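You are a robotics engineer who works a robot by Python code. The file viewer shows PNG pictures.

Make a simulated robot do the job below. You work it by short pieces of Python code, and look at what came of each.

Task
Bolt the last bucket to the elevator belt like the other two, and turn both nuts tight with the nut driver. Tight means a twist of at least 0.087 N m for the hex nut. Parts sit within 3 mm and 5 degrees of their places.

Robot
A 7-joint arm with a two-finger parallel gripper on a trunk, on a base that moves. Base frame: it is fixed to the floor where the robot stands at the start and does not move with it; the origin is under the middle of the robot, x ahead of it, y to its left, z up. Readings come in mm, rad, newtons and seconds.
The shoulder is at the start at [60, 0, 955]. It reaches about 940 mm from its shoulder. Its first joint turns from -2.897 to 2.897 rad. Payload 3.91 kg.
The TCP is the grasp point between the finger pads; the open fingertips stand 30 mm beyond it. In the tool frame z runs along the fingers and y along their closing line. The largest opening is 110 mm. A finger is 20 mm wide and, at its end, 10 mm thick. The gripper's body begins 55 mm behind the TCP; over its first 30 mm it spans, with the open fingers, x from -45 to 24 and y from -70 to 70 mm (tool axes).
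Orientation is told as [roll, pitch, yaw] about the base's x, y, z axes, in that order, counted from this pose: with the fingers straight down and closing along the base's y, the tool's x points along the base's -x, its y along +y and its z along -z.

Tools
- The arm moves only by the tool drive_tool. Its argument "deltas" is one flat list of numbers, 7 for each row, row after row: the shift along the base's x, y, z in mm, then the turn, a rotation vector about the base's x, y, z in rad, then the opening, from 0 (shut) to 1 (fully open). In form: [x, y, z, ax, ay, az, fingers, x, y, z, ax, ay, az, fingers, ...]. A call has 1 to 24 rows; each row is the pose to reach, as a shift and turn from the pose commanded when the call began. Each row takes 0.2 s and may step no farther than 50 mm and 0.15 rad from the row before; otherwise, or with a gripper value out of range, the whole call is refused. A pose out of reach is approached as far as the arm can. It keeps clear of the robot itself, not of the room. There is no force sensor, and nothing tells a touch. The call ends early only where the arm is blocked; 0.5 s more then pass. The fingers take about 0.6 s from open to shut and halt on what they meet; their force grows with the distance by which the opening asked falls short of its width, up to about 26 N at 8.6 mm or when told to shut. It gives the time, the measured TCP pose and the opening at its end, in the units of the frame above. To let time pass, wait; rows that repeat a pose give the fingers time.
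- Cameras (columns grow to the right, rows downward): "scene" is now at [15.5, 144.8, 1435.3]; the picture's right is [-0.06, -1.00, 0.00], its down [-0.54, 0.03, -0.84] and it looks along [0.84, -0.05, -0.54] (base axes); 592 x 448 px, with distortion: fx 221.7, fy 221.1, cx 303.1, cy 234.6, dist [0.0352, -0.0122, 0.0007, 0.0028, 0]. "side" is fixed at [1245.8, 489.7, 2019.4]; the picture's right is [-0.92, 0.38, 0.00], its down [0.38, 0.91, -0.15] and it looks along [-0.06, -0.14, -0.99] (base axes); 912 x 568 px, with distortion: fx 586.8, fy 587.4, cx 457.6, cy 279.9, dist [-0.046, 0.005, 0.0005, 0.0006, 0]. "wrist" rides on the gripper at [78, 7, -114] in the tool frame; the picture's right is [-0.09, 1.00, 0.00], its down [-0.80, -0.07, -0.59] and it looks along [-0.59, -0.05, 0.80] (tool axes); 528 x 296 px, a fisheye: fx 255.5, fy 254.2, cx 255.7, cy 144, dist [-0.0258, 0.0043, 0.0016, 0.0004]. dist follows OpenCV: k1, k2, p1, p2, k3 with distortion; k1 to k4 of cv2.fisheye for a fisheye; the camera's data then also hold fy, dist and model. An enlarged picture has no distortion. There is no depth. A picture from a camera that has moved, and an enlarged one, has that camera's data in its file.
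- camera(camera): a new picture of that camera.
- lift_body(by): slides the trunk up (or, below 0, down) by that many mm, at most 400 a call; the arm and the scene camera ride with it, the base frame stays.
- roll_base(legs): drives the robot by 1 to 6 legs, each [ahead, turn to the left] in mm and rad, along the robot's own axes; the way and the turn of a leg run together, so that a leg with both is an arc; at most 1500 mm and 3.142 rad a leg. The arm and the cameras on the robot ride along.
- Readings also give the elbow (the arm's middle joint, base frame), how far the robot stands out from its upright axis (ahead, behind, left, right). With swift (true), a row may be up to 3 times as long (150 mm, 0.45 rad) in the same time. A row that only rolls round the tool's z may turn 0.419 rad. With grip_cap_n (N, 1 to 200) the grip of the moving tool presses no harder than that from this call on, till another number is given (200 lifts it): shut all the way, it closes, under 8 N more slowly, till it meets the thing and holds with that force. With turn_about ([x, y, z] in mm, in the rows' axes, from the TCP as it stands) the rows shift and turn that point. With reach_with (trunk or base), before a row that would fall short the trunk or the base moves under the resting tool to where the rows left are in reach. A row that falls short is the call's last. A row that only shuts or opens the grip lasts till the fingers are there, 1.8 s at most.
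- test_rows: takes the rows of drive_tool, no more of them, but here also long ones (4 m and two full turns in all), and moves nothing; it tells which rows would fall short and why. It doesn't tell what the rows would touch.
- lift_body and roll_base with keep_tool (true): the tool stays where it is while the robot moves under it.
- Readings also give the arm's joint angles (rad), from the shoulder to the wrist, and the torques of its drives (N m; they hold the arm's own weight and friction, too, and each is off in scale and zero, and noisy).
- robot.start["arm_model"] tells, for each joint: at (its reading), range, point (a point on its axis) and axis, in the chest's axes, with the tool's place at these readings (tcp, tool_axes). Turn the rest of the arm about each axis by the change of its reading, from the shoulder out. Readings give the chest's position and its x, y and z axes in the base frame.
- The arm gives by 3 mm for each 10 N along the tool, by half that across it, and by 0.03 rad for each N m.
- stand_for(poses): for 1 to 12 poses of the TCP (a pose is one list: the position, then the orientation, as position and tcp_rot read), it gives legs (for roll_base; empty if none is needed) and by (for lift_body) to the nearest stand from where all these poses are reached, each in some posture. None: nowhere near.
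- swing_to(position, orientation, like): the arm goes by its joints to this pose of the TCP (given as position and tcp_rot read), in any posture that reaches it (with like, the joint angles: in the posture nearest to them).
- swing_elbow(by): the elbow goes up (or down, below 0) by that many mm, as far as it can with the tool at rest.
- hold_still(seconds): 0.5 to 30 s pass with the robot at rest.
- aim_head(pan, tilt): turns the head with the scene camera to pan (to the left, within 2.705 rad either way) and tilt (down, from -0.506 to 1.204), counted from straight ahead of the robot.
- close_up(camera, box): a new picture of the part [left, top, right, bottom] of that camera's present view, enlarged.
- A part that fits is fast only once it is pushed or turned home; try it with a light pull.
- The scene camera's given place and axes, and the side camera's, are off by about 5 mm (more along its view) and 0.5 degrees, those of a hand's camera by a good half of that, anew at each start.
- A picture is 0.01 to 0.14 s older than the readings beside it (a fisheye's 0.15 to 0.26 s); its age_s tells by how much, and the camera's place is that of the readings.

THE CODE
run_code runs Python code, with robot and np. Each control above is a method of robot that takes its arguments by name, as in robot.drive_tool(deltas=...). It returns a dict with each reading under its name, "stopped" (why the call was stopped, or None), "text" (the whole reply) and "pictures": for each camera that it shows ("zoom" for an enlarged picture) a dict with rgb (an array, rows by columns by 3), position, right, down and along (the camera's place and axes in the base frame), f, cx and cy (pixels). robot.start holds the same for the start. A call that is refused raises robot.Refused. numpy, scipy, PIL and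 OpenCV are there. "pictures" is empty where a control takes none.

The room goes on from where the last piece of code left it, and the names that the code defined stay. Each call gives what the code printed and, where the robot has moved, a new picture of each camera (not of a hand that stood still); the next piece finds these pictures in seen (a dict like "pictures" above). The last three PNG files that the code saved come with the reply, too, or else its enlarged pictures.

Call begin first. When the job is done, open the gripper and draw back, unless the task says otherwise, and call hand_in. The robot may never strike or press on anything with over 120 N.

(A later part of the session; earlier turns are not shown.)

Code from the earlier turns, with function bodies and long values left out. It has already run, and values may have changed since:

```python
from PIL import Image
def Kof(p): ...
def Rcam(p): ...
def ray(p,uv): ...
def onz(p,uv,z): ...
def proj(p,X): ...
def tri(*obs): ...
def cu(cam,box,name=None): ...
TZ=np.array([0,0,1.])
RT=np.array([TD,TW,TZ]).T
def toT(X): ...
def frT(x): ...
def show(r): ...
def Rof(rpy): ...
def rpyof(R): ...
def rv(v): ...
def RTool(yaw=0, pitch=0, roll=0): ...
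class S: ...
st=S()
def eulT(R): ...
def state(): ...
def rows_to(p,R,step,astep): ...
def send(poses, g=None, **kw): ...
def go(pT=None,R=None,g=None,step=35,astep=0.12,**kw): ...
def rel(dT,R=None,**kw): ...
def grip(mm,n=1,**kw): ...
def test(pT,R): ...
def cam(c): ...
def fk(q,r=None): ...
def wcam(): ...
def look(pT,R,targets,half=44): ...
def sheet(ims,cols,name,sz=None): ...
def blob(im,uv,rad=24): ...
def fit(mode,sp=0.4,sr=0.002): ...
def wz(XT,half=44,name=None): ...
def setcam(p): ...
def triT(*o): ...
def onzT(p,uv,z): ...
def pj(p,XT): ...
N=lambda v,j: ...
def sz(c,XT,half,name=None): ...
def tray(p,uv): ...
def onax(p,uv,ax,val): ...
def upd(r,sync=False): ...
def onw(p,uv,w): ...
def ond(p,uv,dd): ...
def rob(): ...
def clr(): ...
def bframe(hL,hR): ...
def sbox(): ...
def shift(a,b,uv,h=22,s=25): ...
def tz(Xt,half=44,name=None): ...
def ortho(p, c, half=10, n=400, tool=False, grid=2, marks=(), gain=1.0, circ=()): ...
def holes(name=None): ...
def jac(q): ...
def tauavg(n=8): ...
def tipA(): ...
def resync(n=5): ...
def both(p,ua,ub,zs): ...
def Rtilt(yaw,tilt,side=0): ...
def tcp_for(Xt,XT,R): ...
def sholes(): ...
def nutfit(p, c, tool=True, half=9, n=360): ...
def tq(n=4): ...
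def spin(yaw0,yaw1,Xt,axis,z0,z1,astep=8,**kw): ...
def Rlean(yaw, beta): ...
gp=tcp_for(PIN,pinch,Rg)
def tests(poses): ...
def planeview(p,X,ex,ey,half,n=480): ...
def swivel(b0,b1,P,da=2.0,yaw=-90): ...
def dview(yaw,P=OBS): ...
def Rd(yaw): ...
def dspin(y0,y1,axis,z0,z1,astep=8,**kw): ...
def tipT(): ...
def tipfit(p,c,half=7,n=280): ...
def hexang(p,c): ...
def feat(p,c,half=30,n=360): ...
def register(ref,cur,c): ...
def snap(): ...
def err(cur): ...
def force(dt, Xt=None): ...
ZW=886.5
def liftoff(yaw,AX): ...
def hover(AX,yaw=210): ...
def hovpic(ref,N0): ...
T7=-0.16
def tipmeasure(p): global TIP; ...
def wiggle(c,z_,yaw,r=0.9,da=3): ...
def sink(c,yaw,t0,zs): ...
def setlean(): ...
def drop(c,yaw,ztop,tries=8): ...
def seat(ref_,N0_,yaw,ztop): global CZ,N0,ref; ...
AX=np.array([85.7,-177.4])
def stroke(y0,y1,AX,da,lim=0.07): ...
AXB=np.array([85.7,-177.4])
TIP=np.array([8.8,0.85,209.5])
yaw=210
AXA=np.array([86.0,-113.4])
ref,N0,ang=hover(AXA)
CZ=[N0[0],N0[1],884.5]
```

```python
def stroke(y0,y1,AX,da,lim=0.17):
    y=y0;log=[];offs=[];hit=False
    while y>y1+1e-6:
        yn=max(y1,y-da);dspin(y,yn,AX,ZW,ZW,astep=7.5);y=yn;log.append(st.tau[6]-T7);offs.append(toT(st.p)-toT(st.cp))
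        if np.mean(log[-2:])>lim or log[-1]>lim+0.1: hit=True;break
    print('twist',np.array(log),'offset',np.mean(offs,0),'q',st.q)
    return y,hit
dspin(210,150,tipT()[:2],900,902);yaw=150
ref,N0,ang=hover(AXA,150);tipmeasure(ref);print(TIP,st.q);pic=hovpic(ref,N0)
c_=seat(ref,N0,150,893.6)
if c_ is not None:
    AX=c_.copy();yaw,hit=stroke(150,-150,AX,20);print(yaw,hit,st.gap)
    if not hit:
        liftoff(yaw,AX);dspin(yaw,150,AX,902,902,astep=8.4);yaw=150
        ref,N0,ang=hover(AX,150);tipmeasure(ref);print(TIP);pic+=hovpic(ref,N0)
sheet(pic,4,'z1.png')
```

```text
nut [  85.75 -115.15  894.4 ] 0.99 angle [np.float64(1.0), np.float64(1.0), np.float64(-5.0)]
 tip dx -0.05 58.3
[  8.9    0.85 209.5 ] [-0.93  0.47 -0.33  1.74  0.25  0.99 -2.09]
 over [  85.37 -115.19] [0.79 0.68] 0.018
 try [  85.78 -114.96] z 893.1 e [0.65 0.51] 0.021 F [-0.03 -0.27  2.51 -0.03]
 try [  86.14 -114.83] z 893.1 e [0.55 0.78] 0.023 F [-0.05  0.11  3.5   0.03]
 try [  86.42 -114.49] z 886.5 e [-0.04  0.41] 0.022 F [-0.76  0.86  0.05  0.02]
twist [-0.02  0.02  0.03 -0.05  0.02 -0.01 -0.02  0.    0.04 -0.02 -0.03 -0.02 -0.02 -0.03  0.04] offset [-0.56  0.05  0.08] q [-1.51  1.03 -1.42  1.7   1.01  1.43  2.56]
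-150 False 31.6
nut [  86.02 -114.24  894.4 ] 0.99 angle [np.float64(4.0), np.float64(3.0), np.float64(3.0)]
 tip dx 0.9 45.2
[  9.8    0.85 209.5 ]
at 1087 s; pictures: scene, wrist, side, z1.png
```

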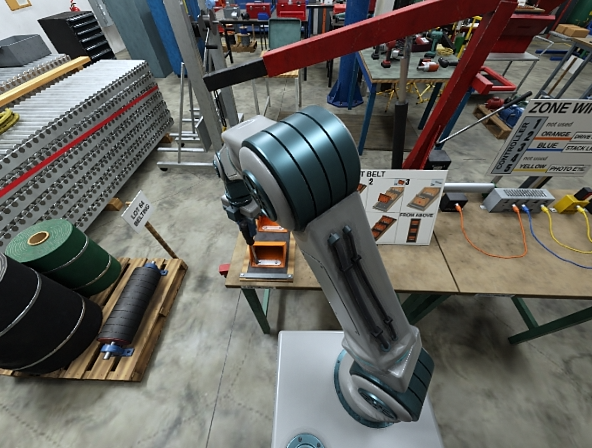

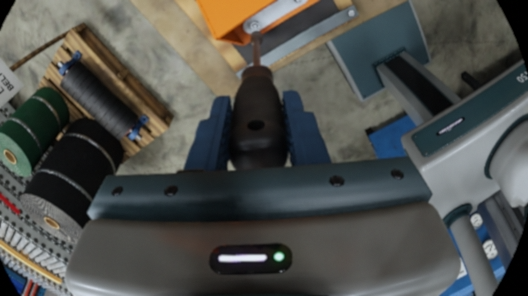

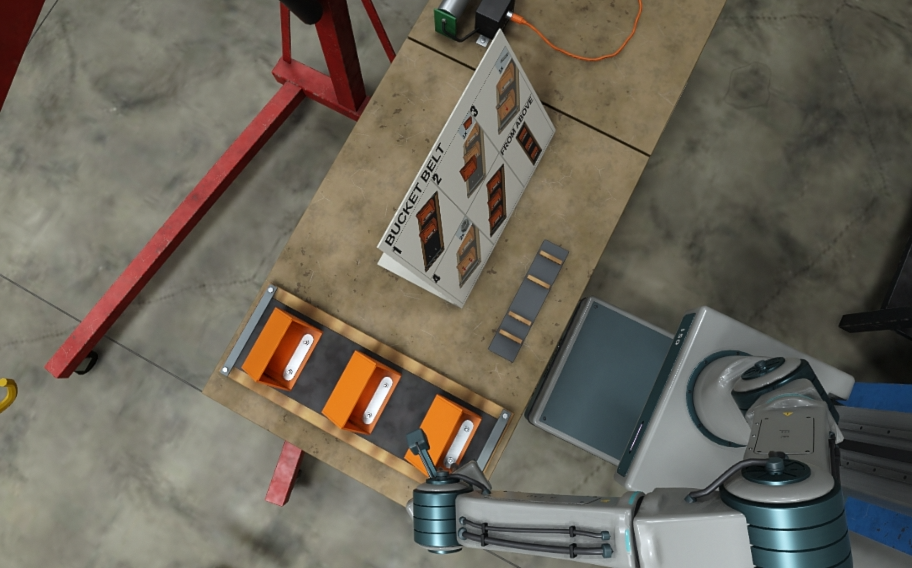

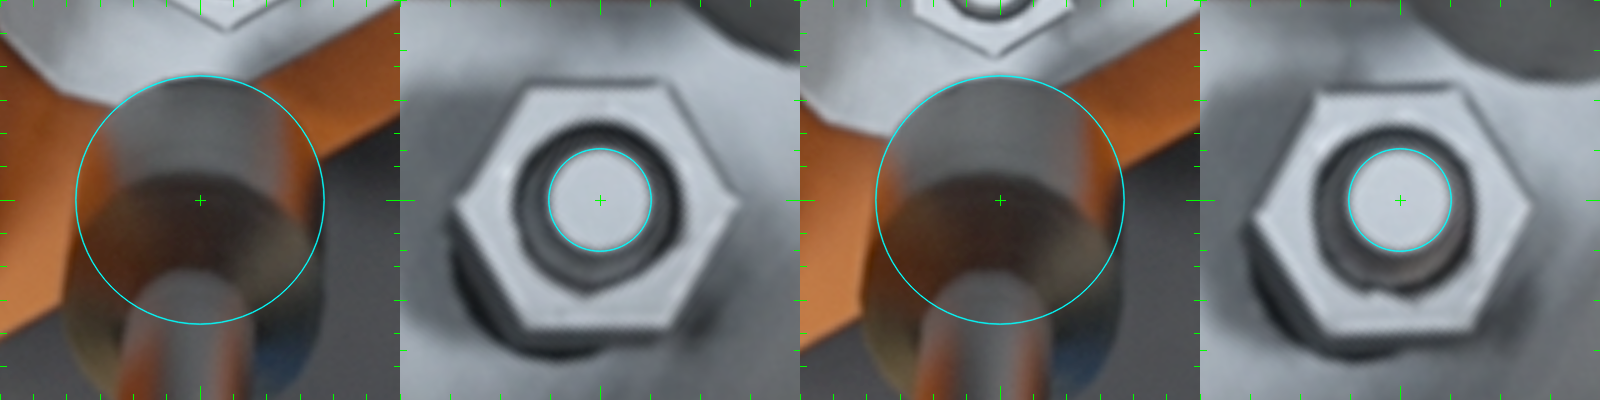

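```python
BIAS=np.array([0.0,0.3]);pic=[];ztop=892.8
def cycle(ztop,da,y0=152,y1=-150,lim=0.17):
    global TIP,AX,yaw,ref,N0,pic
    c_=seat(ref,N0,y0,ztop)
    if c_ is None: return 'not seated'
    keep=TIP.copy();TIP=TIP-[0.7,0,0];AX=tipT()[:2].copy();yaw,hit=stroke(y0,y1,AX,da,lim);print(yaw,hit,st.gap)
    if hit: return 'tight'
    liftoff(yaw,AX);TIP=keep;setlean();dspin(yaw,150,AX,902,902,astep=8.4);yaw=150
    ref,N0,ang=hover(AX,150);tipmeasure(ref);print(TIP);pic+=hovpic(ref,N0);return 'go on'
for zt in (892.8,891.95):
    res_=cycle(zt,20);print(res_)
    if res_!='go on': break
if pic: sheet(pic,4,'z1.png')
```

```text
over [  86.21 -113.98] [-0.27  0.16] 0.02
 try [  86.02 -114.08] z 892.3 e [-0.24 -0.49] 0.023 F [ 0.02 -0.03  3.12 -0.02]
 try [  85.82 -114.72] z 892.3 e [0.2  0.37] 0.02 F [ 0.42  0.15  3.48 -0.02]
 try [  85.99 -114.66] z 886.5 e [0.29 0.03] 0.026 F [-0.1   0.22 -0.07 -0.01]
twist [-0.03 -0.02  0.   -0.03 -0.02 -0.01 -0.03 -0.03 -0.01 -0.02 -0.02  0.02  0.01  0.04  0.03  0.05] offset [-0.26  0.23  0.08] q [-1.52  1.04 -1.43  1.7   1.02  1.43  2.56]
-150 False 31.6
nut [  84.86 -113.39  894.4 ] 0.99 angle [np.float64(4.0), np.float64(4.0), np.float64(3.0)]
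 tip dx 0.15 38.9
[  9.95   0.85 209.5 ]
go on
 over [  85.03 -113.61] [0.24 0.02] 0.021
 try [  85.2  -113.81] z 891.4 e [0.94 0.86] 0.026 F [ 0.03 -0.33  3.61 -0.02]
 try [  85.95 -113.36] z 891.4 e [-0.04 -0.54] 0.025 F [0.12 0.17 2.88 0.01]
 try [  85.92 -114.03] z 890.2 e [0.18 0.31] 0.026 F [-0.07 -0.14  4.31  0.  ]
 try [  86.06 -114.02] z 891.4 e [0.45 0.4 ] 0.024 F [-0.15 -0.22  4.48 -0.  ]
 try [  86.41 -113.94] z 891.4 e [0.34 0.63] 0.025 F [-0.1  -0.66  3.47  0.  ]
 try [  86.69 -113.68] z 891.4 e [-0.69 -0.36] 0.026 F [-0.08 -0.12  3.53  0.01]
 try [  86.14 -114.21] z 891.4 e [0.13 1.1 ] 0.025 F [-0.04 -0.22  4.36 -0.02]
 try [  86.24 -113.57] z 891.4 e [-0.24 -0.59] 0.025 F [-0.    0.24  3.7  -0.01]
not seated
at 1176 s; pictures: scene, wrist, side, z1.png
```

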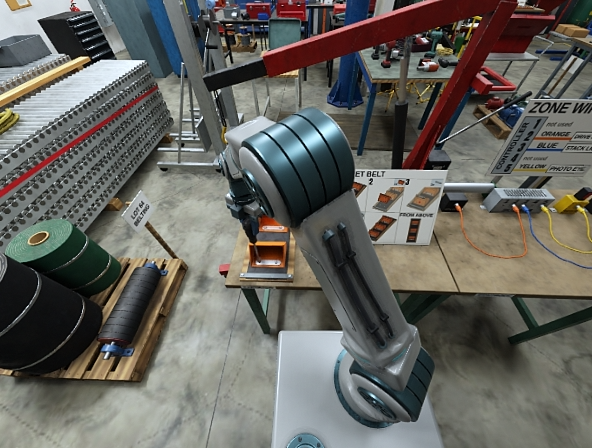

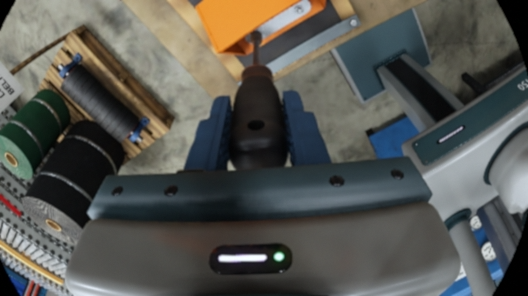

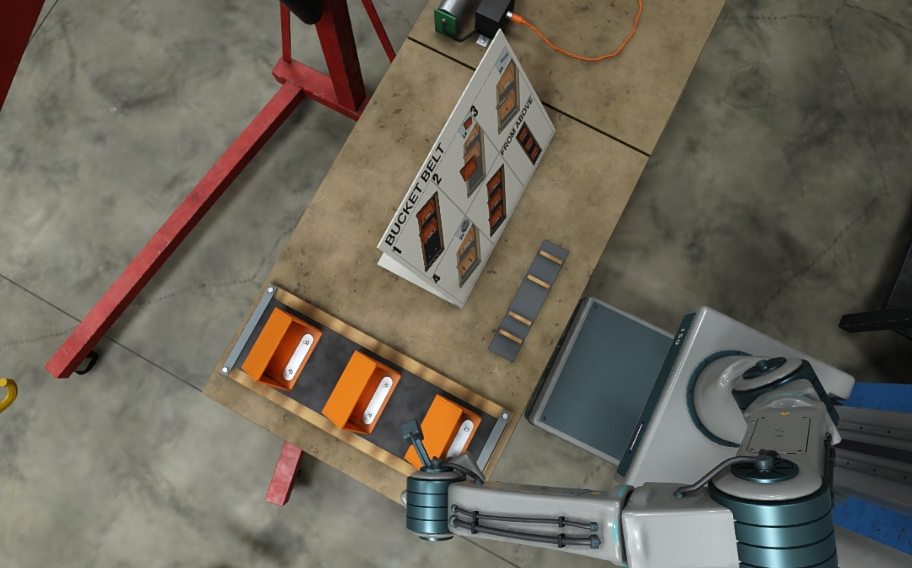

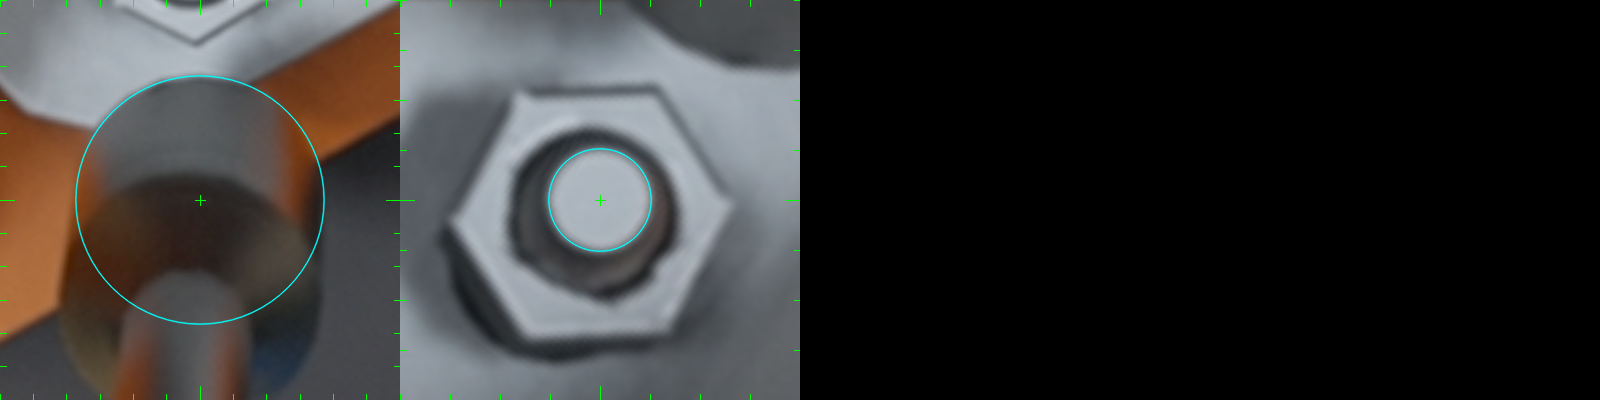

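```python
def spiral(c,z_,yaw,r=1.6,da=2.0,n=24,turns=3):
    P=[]
    for i in range(1,n+1):
        a=2*np.pi*turns*i/n;rr=r*min(i/(n-4),(n-i)/4.);R=Rd(yaw+da*np.sin(2*np.pi*2*i/n))
        P.append((frT(tcp_for(TIP,[c[0]+rr*np.cos(a),c[1]+rr*np.sin(a),z_],R)),R))
    send(P)
def drop(c,yaw,ztop,tries=6):
    go(tcp_for(TIP,[*c,ztop+3],Rd(yaw)),step=2);go(tcp_for(TIP,[*c,ztop+1.3],Rd(yaw)),step=1.1);t0=tq(4)
    for tr in range(tries):
        zc=ztop-0.3-0.2*(tr%3)
        go(tcp_for(TIP,[*c,zc],Rd(yaw)),step=1.5);spiral(c,zc,yaw,1.3+0.35*(tr%3))
        ok=True
        for z_ in np.r_[np.arange(ztop-1.7,ZW+0.4,-1.3),ZW]:
            go(tcp_for(TIP,[*c,z_],Rd(yaw)),step=1.5);F=force(tq(2)-t0)
            if F[2]>2.5: ok=False;break
        e,rms=err(tz(TIP+[5,0,0]));print(' try',c,'z',round(z_,1),'e',e,rms,'F',F)
        if ok: return c
        c=c+np.clip(e-BIAS,-1,1)*0.4
        go(tcp_for(TIP,[*c,ztop+1.3],Rd(yaw)),step=1.5)
    return None
TIP=np.array([9.95,0.65,209.5]);BIAS=np.array([0.1,0.15])
c_=drop(np.array([86.1,-113.95]),153,892.1);yaw=153
Image.fromarray(tz(TIP+[5,0,0])['rgb']).save('z1.png')
```

```text
try [  86.1  -113.95] z 886.5 e [-0.06  0.04] 0.033 F [-0.99  0.53  0.02  0.  ]
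at 1192 s; pictures: scene, wrist, side, z1.png
```

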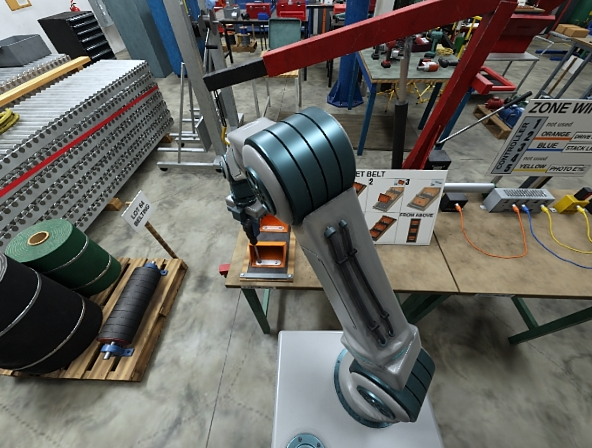

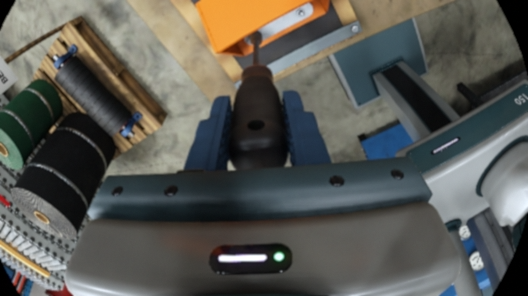

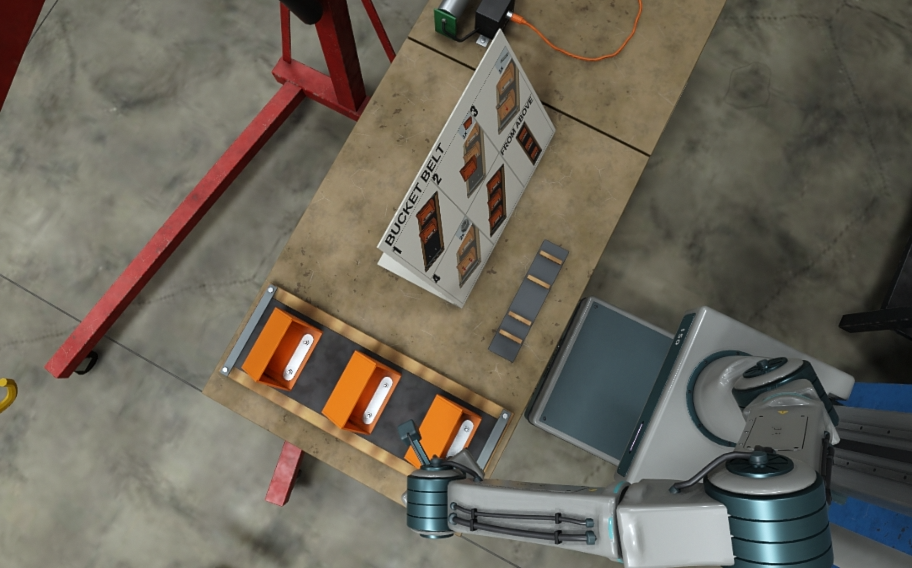

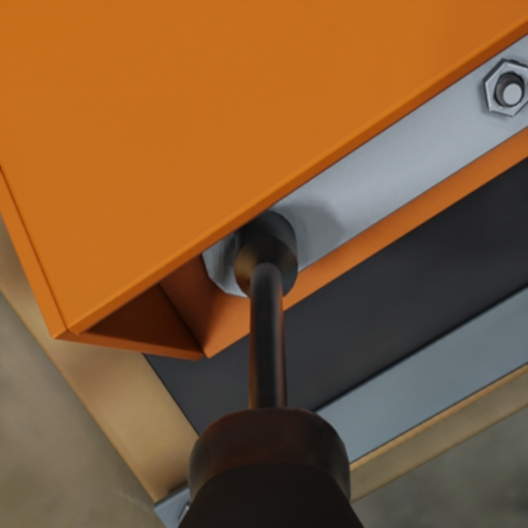

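```python
pic=[]
keep=TIP.copy();TIP=TIP-[0.7,0,0];AX=tipT()[:2].copy();yaw,hit=stroke(153,-150,AX,20);print(yaw,hit,st.gap)
if not hit:
    liftoff(yaw,AX);TIP=keep;setlean();dspin(yaw,150,AX,902,902,astep=8.4);yaw=150
    ref,N0,ang=hover(AX,150);tipmeasure(ref);print(TIP);pic+=hovpic(ref,N0)
    res_=cycle(891.25,12,y0=153);print(res_)
if pic: sheet(pic,4,'z1.png')
```

```text
twist [ 0.01 -0.03 -0.08 -0.05 -0.03  0.    0.02 -0.06  0.01  0.02 -0.06  0.01  0.06  0.04  0.    0.06] offset [-0.32 -0.09  0.01] q [-1.52  1.05 -1.44  1.69  1.03  1.45  2.56]
-150 False 31.6
nut [  85.58 -113.53  894.4 ] 0.97 angle [np.float64(4.0), np.float64(3.0), np.float64(4.0)]
 tip dx 0.05 42.7
[ 10.     0.65 209.5 ]
 over [  84.99 -113.26] [ 1.24 -0.22] 0.021
 over [  85.79 -113.52] [-0.22 -0.05] 0.02
 try [  85.57 -113.66] z 886.5 e [ 0.41 -0.15] 0.025 F [ 0.04 -0.18 -0.23  0.01]
twist [ 0.08  0.05 -0.03  0.   -0.01 -0.03 -0.02 -0.04 -0.05 -0.05  0.02 -0.05 -0.04  0.06  0.03  0.    0.03 -0.04 -0.03  0.    0.06  0.03  0.08 -0.04 -0.03  0.04] offset [-0.18 -0.45 -0.15] q [-1.52  1.06 -1.44  1.7   1.03  1.45  2.55]
-150 False 31.6
nut [  85.79 -113.34  894.4 ] 0.95 angle [np.float64(3.0), np.float64(4.0), np.float64(5.0)]
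 tip dx 0.25 42.5
[ 10.25   0.65 209.5 ]
go on
at 1272 s; pictures: scene, wrist, side, z1.png
```

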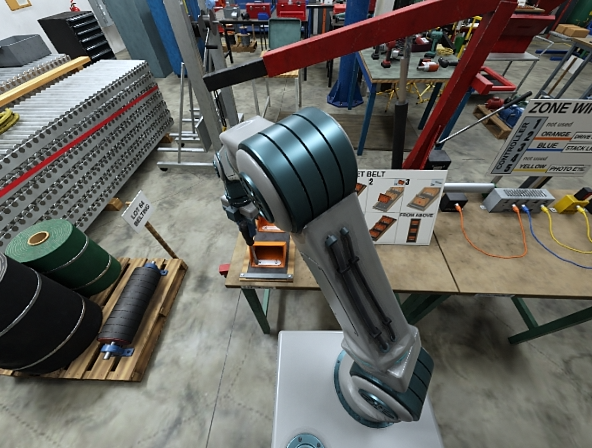

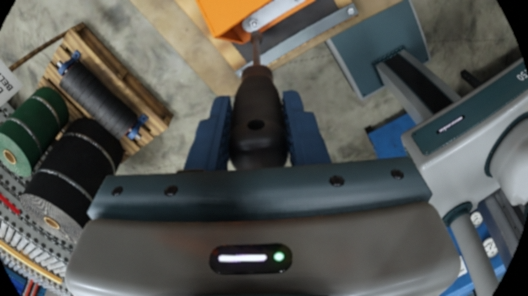

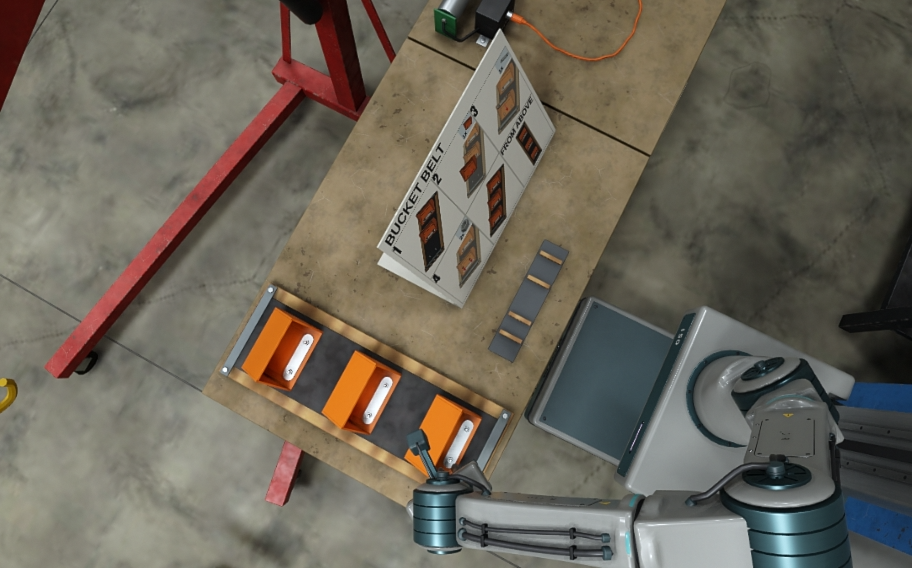

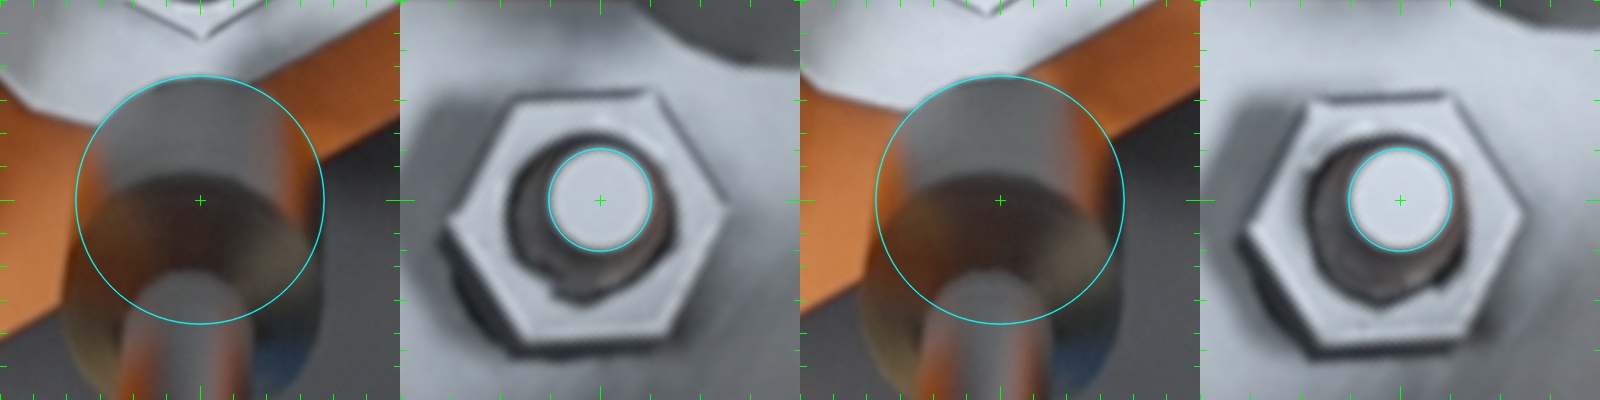

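```python
pic=[];keepT=TIP.copy()
res_=cycle(890.4,4,y0=153,lim=0.19);print(res_,yaw)
if res_=='tight':
    L=[]
    for i in range(8): upd(robot.hold_still(seconds=0.5));L.append(st.tau[6]-T7)
    print(np.array(L))
Image.fromarray(tz(TIP+[5,0,0])['rgb']).save('z1.png')
```

```text
over [  86.08 -112.88] [-0.2   0.25] 0.018
 try [  85.87 -112.81] z 886.5 e [ 0.14 -0.05] 0.026 F [-0.   -0.07  0.25  0.01]
twist [-0.05 -0.03 -0.05 -0.03  0.06 -0.06  0.   -0.02  0.08  0.02  0.01  0.09  0.01  0.03  0.01  0.1   0.02  0.01  0.03  0.05 -0.01 -0.05  0.    0.    0.01  0.04
 -0.01  0.   -0.01 -0.06  0.07  0.04  0.02 -0.02  0.03 -0.01 -0.01  0.05  0.07  0.1   0.08  0.11  0.08  0.02  0.05  0.1   0.16  0.17  0.12  0.05  0.21  0.24] offset [-0.39 -0.55 -0.2 ] q [-1.54  0.84 -1.23  1.76  0.79  1.16  1.06]
-55 True 31.6
tight -55
[0.18 0.07 0.07 0.05 0.06 0.09 0.07 0.07]
at 1326 s; pictures: scene, wrist, side, z1.png
```

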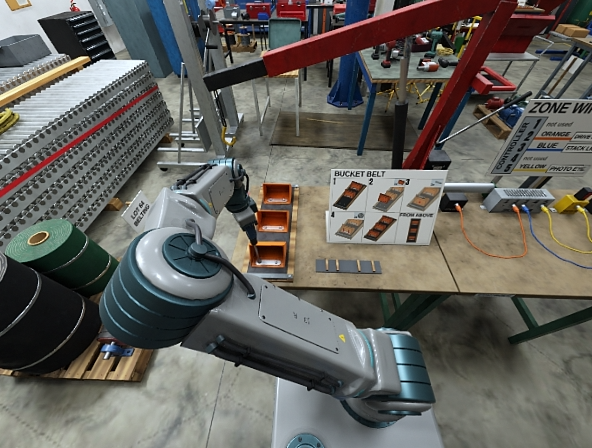

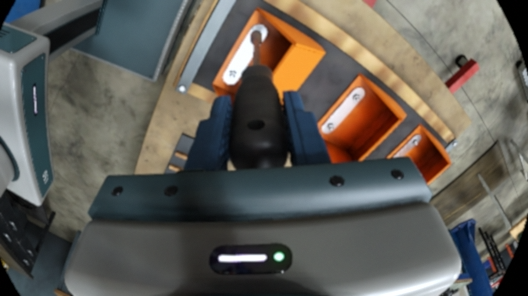

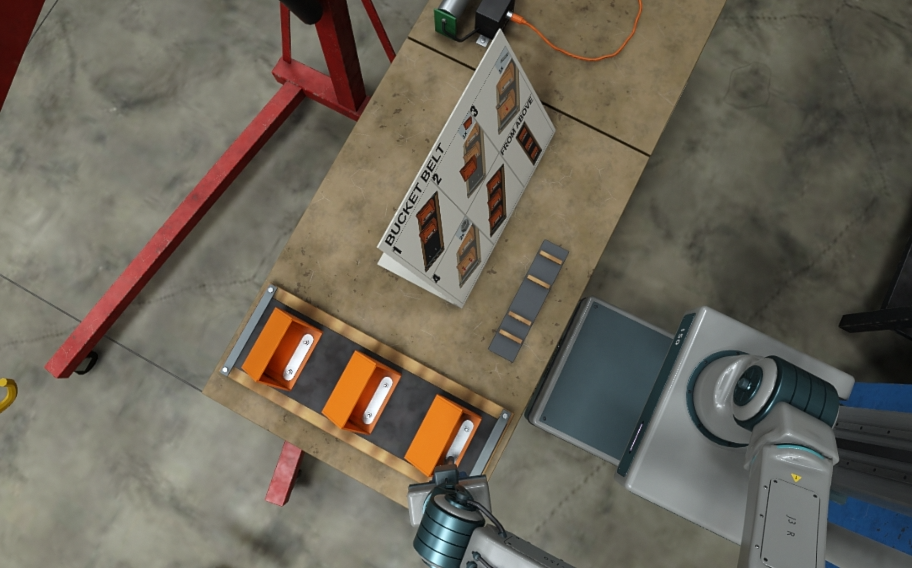

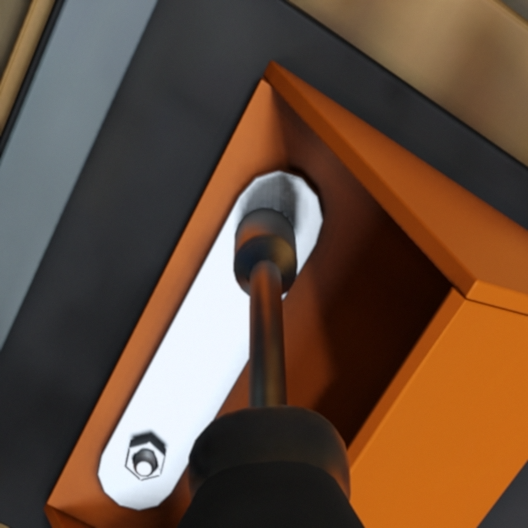

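```python
for k in range(3):
    dspin(yaw,yaw-4,AX,ZW,ZW);yaw-=4;L=[st.tau[6]-T7]
    for i in range(2): upd(robot.hold_still(seconds=0.5));L.append(st.tau[6]-T7)
    print(yaw,np.array(L),st.gap)
yawA=yaw;upd(robot.hold_still(seconds=3))
dspin(yaw,yaw+1.5,AX,ZW,ZW);yaw+=1.5
liftoff(yaw,AX);TIP=keepT.copy();dspin(yaw,150,AX,902,902,astep=8.4);yaw=150
ref,N0,ang=hover(AX,150);tipmeasure(ref);print(TIP,'expected',(yawA-90+3+30)%60-30,hexang(ref,[N0[0],N0[1],889.7]));pic=hovpic(ref,N0)
AXB=np.array([85.3,-177.3])
go(tcp_for(TIP,[*tipT()[:2],906],Rd(150)),step=4)
xd=(RT.T@Rd(163))[:,0];go(tcp_for(TIP,[AXB[0]-14*xd[0],AXB[1]-14*xd[1],906],Rd(163)),step=10)
ref,N0,ang=hover(AXB,163);tipmeasure(ref);print(TIP,hexang(ref,[N0[0],N0[1],889.7]));pic+=hovpic(ref,N0)
sheet(pic,4,'z1.png')
```

```text
-59 [0.26 0.19 0.1 ] 31.6
-63 [0.27 0.09 0.04] 31.6
-67 [0.22 0.19 0.13] 31.6
nut [  85.55 -113.09  894.4 ] 0.96 angle [np.float64(10.0), np.float64(20.0), np.float64(27.0)]
 tip dx 0.2 47.0
[ 10.45   0.65 209.5 ] expected 26 27.0
nut [  84.95 -177.5   894.4 ] 0.94 angle [np.float64(-1.0), np.float64(6.0), np.float64(16.0)]
 tip dx 0.0 44.4
[ 10.45   0.65 209.5 ] 15.0
at 1347 s; pictures: scene, wrist, side, z1.png
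```

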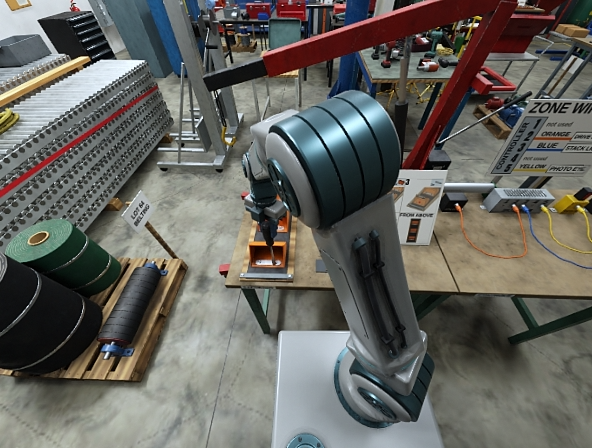

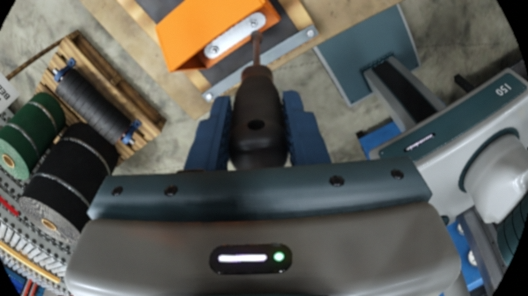

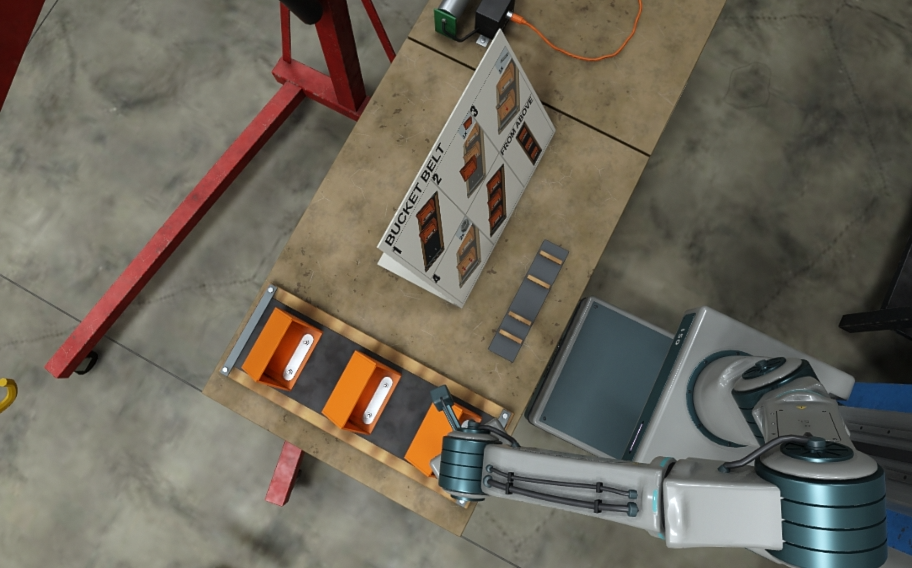

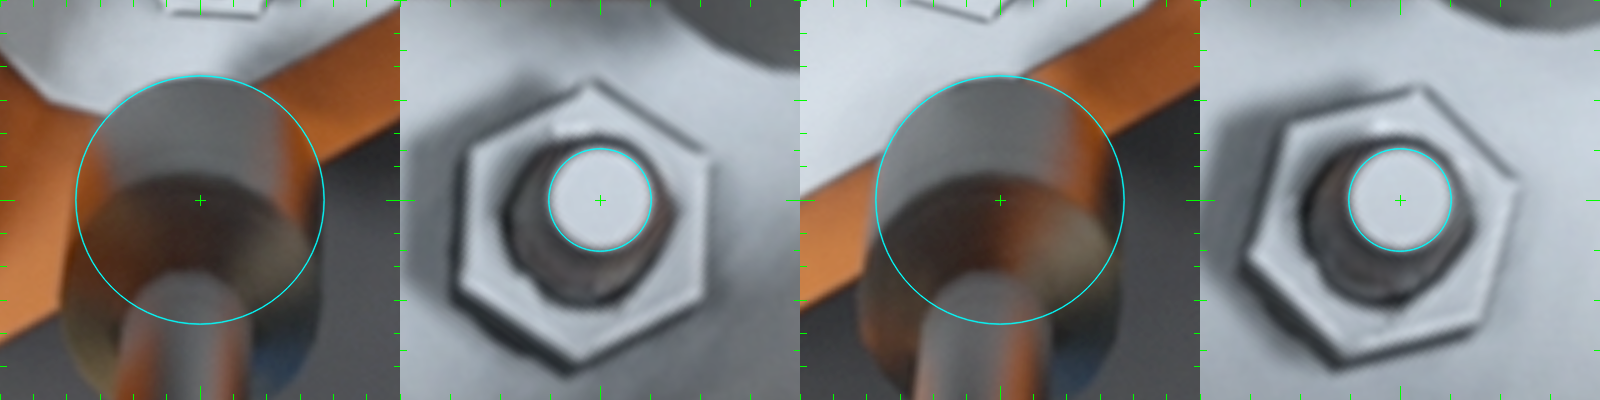

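```python
yaw=164;c_=seat(ref,N0,yaw,889.9)
if c_ is not None:
    AX=c_.copy()
    for k in range(4):
        dspin(yaw,yaw-3,AX,ZW,ZW);yaw-=3;L=[st.tau[6]-T7]
        for i in range(2): upd(robot.hold_still(seconds=0.5));L.append(st.tau[6]-T7)
        print(yaw,np.array(L),st.gap)
        if k>=1 and L[0]>0.2 and L[1]>0.1: break
    upd(robot.hold_still(seconds=3));dspin(yaw,yaw+1.5,AX,ZW,ZW);yaw+=1.5
    liftoff(yaw,AX);ref,N0,ang=hover(AX,yaw);print(hexang(ref,[N0[0],N0[1],889.7]));sheet(hovpic(ref,N0),2,'z1.png')
```

```text
over [  85.11 -177.38] [-0.16 -0.24] 0.009
 try [  84.93 -177.65] z 886.5 e [0.32 0.24] 0.044 F [ 0.17  0.39 -0.41 -0.01]
161 [0.01 0.   0.03] 31.6
158 [0.18 0.13 0.09] 31.6
155 [0.37 0.21 0.14] 31.6
nut [  85.28 -178.55  894.4 ] 0.94 angle [np.float64(-9.0), np.float64(0.0), np.float64(9.0)]
10.0
at 1373 s; pictures: scene, wrist, side, z1.png
```

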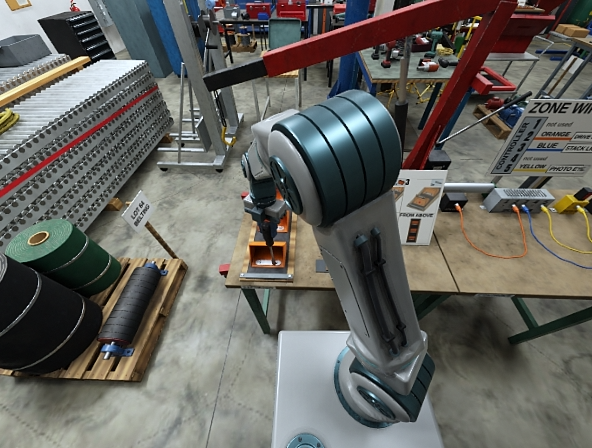

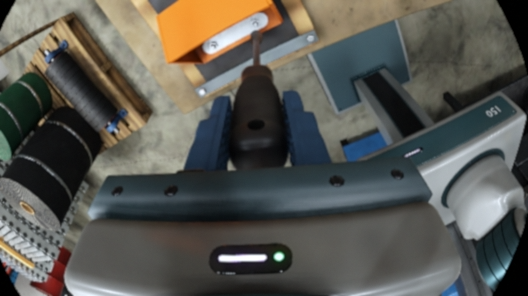

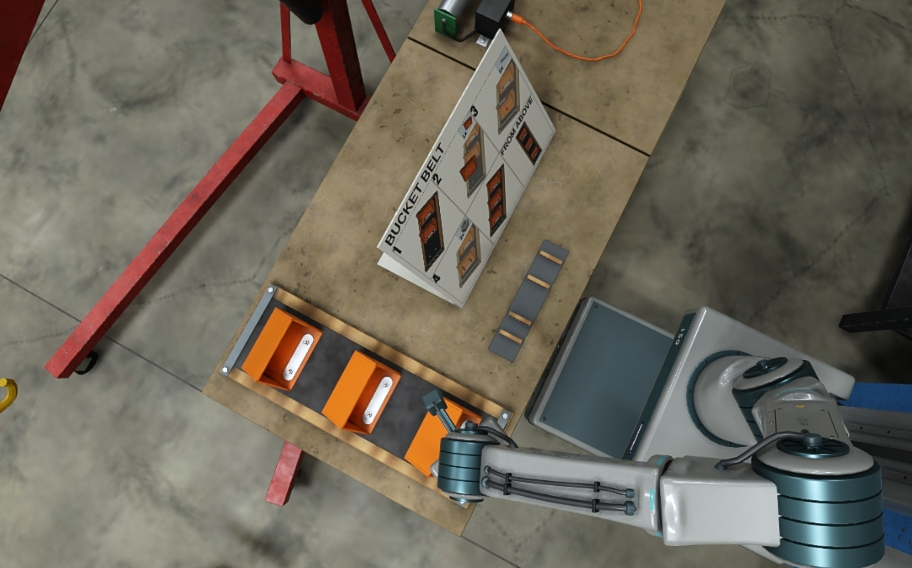

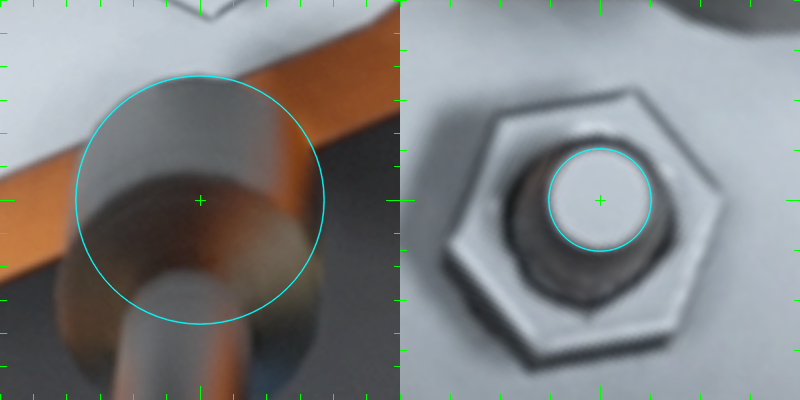

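```python
go(tcp_for(TIP,[70,-178,1010],Rd(yaw)),step=15)
dspin(yaw,80,[70,-178],1010,1010);yaw=80
go(tcp_for(TIP,[-10,-300,1010],Rd(80)),step=25)
upd(robot.roll_base(legs=[[155,0]]),True);rob();state()
print(robot.swing_elbow(by=40)['text'][:80]);upd(robot.hold_still(seconds=0.5),True)
resync();rob();print(st.q)
TIPL=np.array([486.0,-506.0]);U=np.array([0.184,0.983,0]);Rg=Rlean(79.4,20)
print(tests([(tcp_for(TIP,[470,-310,1000],Rd(80)),Rd(80)),(tcp_for(TIP,[*TIPL,930],Rg),Rg),(tcp_for(TIP,[*TIPL,863],Rg),Rg),(gp+[-5,0,0],Rg)]))
```

```text
robot [-197.45 -445.06    0.  ] 1.3912916343669437 arm [[-138.88 -441.35 1159.88]
 [-140.36 -491.56 1538.45]
 [ 141.11 -315.9  1420.75]]
t 1381.5 pT [ 144.91 -303.3  1217.4 ] cmd [ 144.91 -303.3  1217.4 ] rpy [-0.11 -3.84 80.17] cmd [-0.11 -3.84 80.17] gap 31.6 
 q [-1.08 -0.2  -0.59  2.19 -0.07  1.08 -0.85] tau [-0.08 -4.64  1.17 -7.54  0.19  0.11 -0.2 ] trunk [-606.0, 4.0]
t: 1381.9
position: [1218.5, 478.8, 1217.6]
tcp_rot: [-0.002, -0.067, 0.524]
fin
resync [-0.68  2.26 -0.3 ] [0. 0. 0.] [0.55 0.34 0.5 ]
robot [-197.3  -445.04    0.  ] 1.3912916343669437 arm [[-139.31 -441.39 1159.9 ]
 [-141.49 -491.27 1538.51]
 [ 139.38 -315.05 1420.29]]
[-1.07 -0.2  -0.58  2.19 -0.07  1.07 -0.85]
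every row is in reach
at 1387 s; pictures: scene, wrist, side
```

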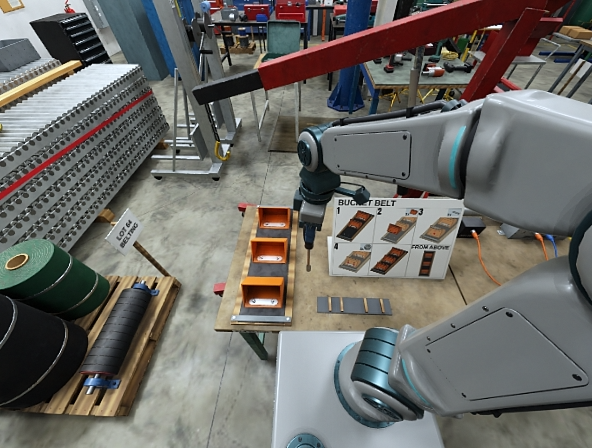

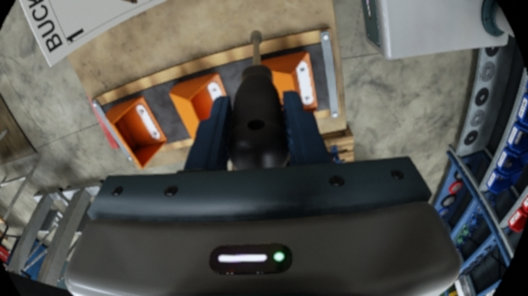

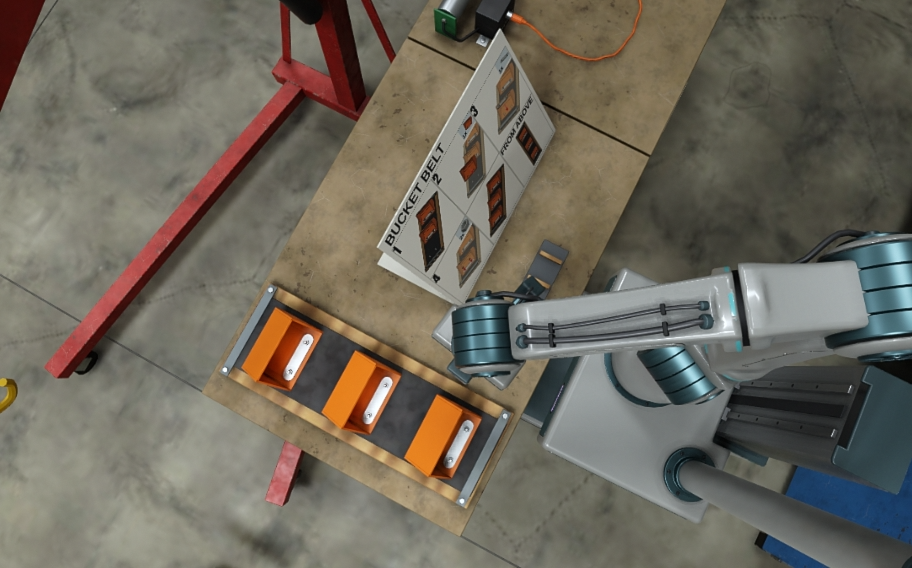

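```python
go(tcp_for(TIP,[480,-305,1000],Rd(80)),Rd(80),step=25);clr();print(st.q)
go(tcp_for(TIP,[TIPL[0],-440,960],Rg),Rg,step=20,astep=0.07);clr()
go(tcp_for(TIP,[*TIPL,920],Rg),step=15);clr()
go(tcp_for(TIP,[*TIPL,866],Rg),step=8);clr();state()
Image.fromarray(tz(TIP,80)['rgb']).save('z1.png')
```

```text
elbow [ 125.48 -326.04 1410.89] wrist [ 477.49 -323.62 1415.74] over the sheet [ 350.   -324.49 1413.99] clear 289.95743590168416
[-0.46  0.78 -0.64  0.99  0.5   1.48 -1.44]
elbow [ 164.83 -299.54 1347.  ] wrist [ 516.8  -293.08 1344.63] over the sheet [ 350.   -296.14 1345.75] clear 221.74859947431034
elbow [ 167.26 -314.22 1350.66] wrist [ 513.76 -358.95 1307.67] over the sheet [ 350.   -337.81 1327.99] clear 202.43554590466402
elbow [ 174.73 -308.96 1334.15] wrist [ 513.56 -360.34 1253.75] over the sheet [ 350.   -335.54 1292.56] clear 164.0079172683224
t 1395.3 pT [ 500.96 -426.98 1060.4 ] cmd [ 501.63 -426.04 1059.29] rpy [-0.11 19.71 79.43] cmd [ 0.  20.  79.4] gap 31.6 
 q [-0.45  1.03 -0.76  1.09  0.31  1.26 -1.49] tau [  0.38 -26.81  -5.28  -6.05  -0.41   0.11  -0.23] trunk [-606.0, 4.0]
at 1395 s; pictures: scene, wrist, side, z1.png
```

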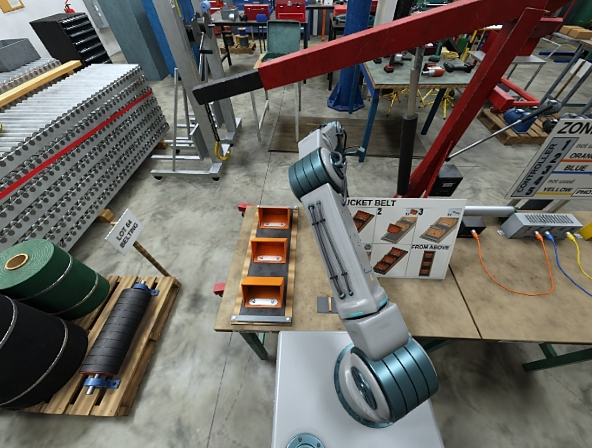

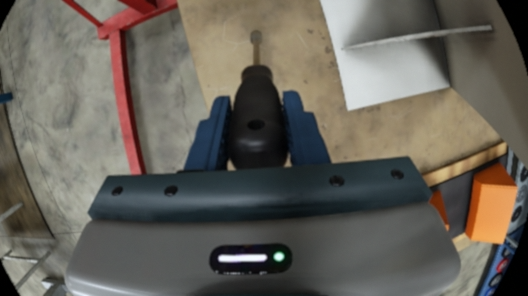

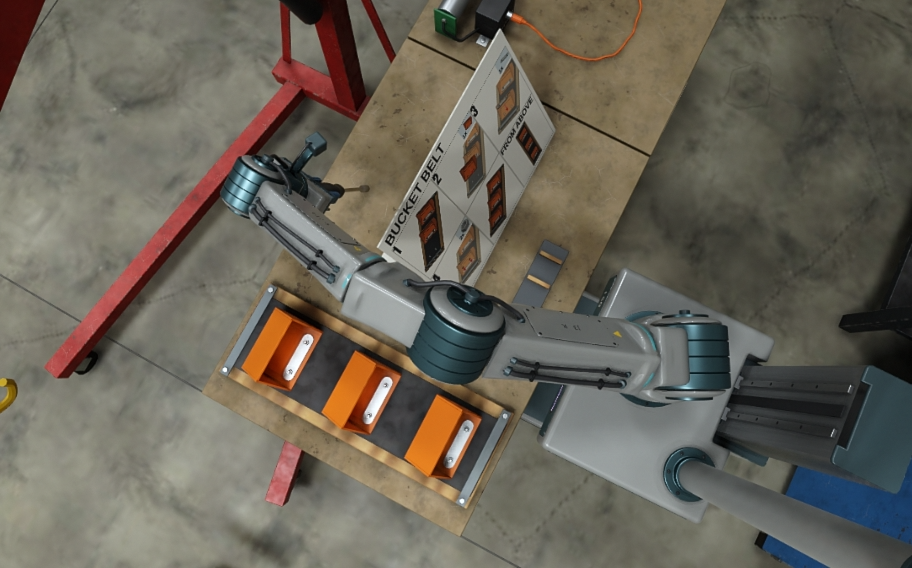

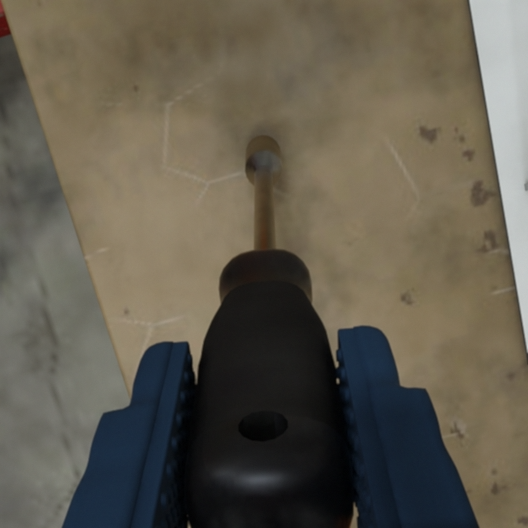

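```python
t0=tq(3);L_=190.3
def arcpose(th):
    t=np.radians(th);f=np.clip((th-24)/26,0,1);Pt=np.array([-3.3*(1-f),0.3,19.7])
    tip=np.array([*TIPL,859.6+7.4*np.sin(t)])
    return frT(tcp_for(Pt,tip+L_*(np.sin(t)*U+np.cos(t)*TZ),Rg)),Rg
print(toT(arcpose(24.15)[0]),toT(st.cp),toT(arcpose(87)[0]))
go(toT(arcpose(24.15)[0]),step=1.5);print(tq(2)-t0)
ims=[];th=24.15
for t1 in (28,34,42,52):
    send([arcpose(a) for a in np.linspace(th,t1,int((t1-th)/1.2)+2)[1:]]);th=t1;t=tq(2)
    print(th,toT(st.p)-toT(st.cp),t,st.gap);ims.append(tz([10,0,60],100)['rgb'])
    if np.linalg.norm(st.p-st.cp)>4.5: break
sheet(ims,4,'z1.png',400);clr()
```

```text
[ 501.29 -425.93 1055.91] [ 501.63 -426.04 1059.29] [ 522.5  -312.62  895.46]
[-0.12  0.41  0.18  0.35  0.09 -0.03 -0.02]
28 [-0.96 -1.08  2.93] [ -0.36 -24.01  -3.55  -4.64   0.49   0.12  -0.16] 31.6
34 [-0.58 -0.77  3.69] [  0.01 -24.36  -3.77  -4.88   0.36   0.01  -0.14] 31.6
42 [ 0.11 -0.55  3.67] [  0.98 -23.58  -3.67  -4.12   0.14   0.03  -0.16] 31.6
52 [-0.65 -1.18  2.2 ] [  0.81 -25.4   -4.04  -4.36   0.06   0.02  -0.18] 31.6
elbow [ 185.59 -283.36 1282.01] wrist [ 526.66 -281.85 1194.94] over the sheet [ 350.   -282.63 1240.04] clear 112.43059188450776
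at 1410 s; pictures: scene, wrist, side, z1.png
```

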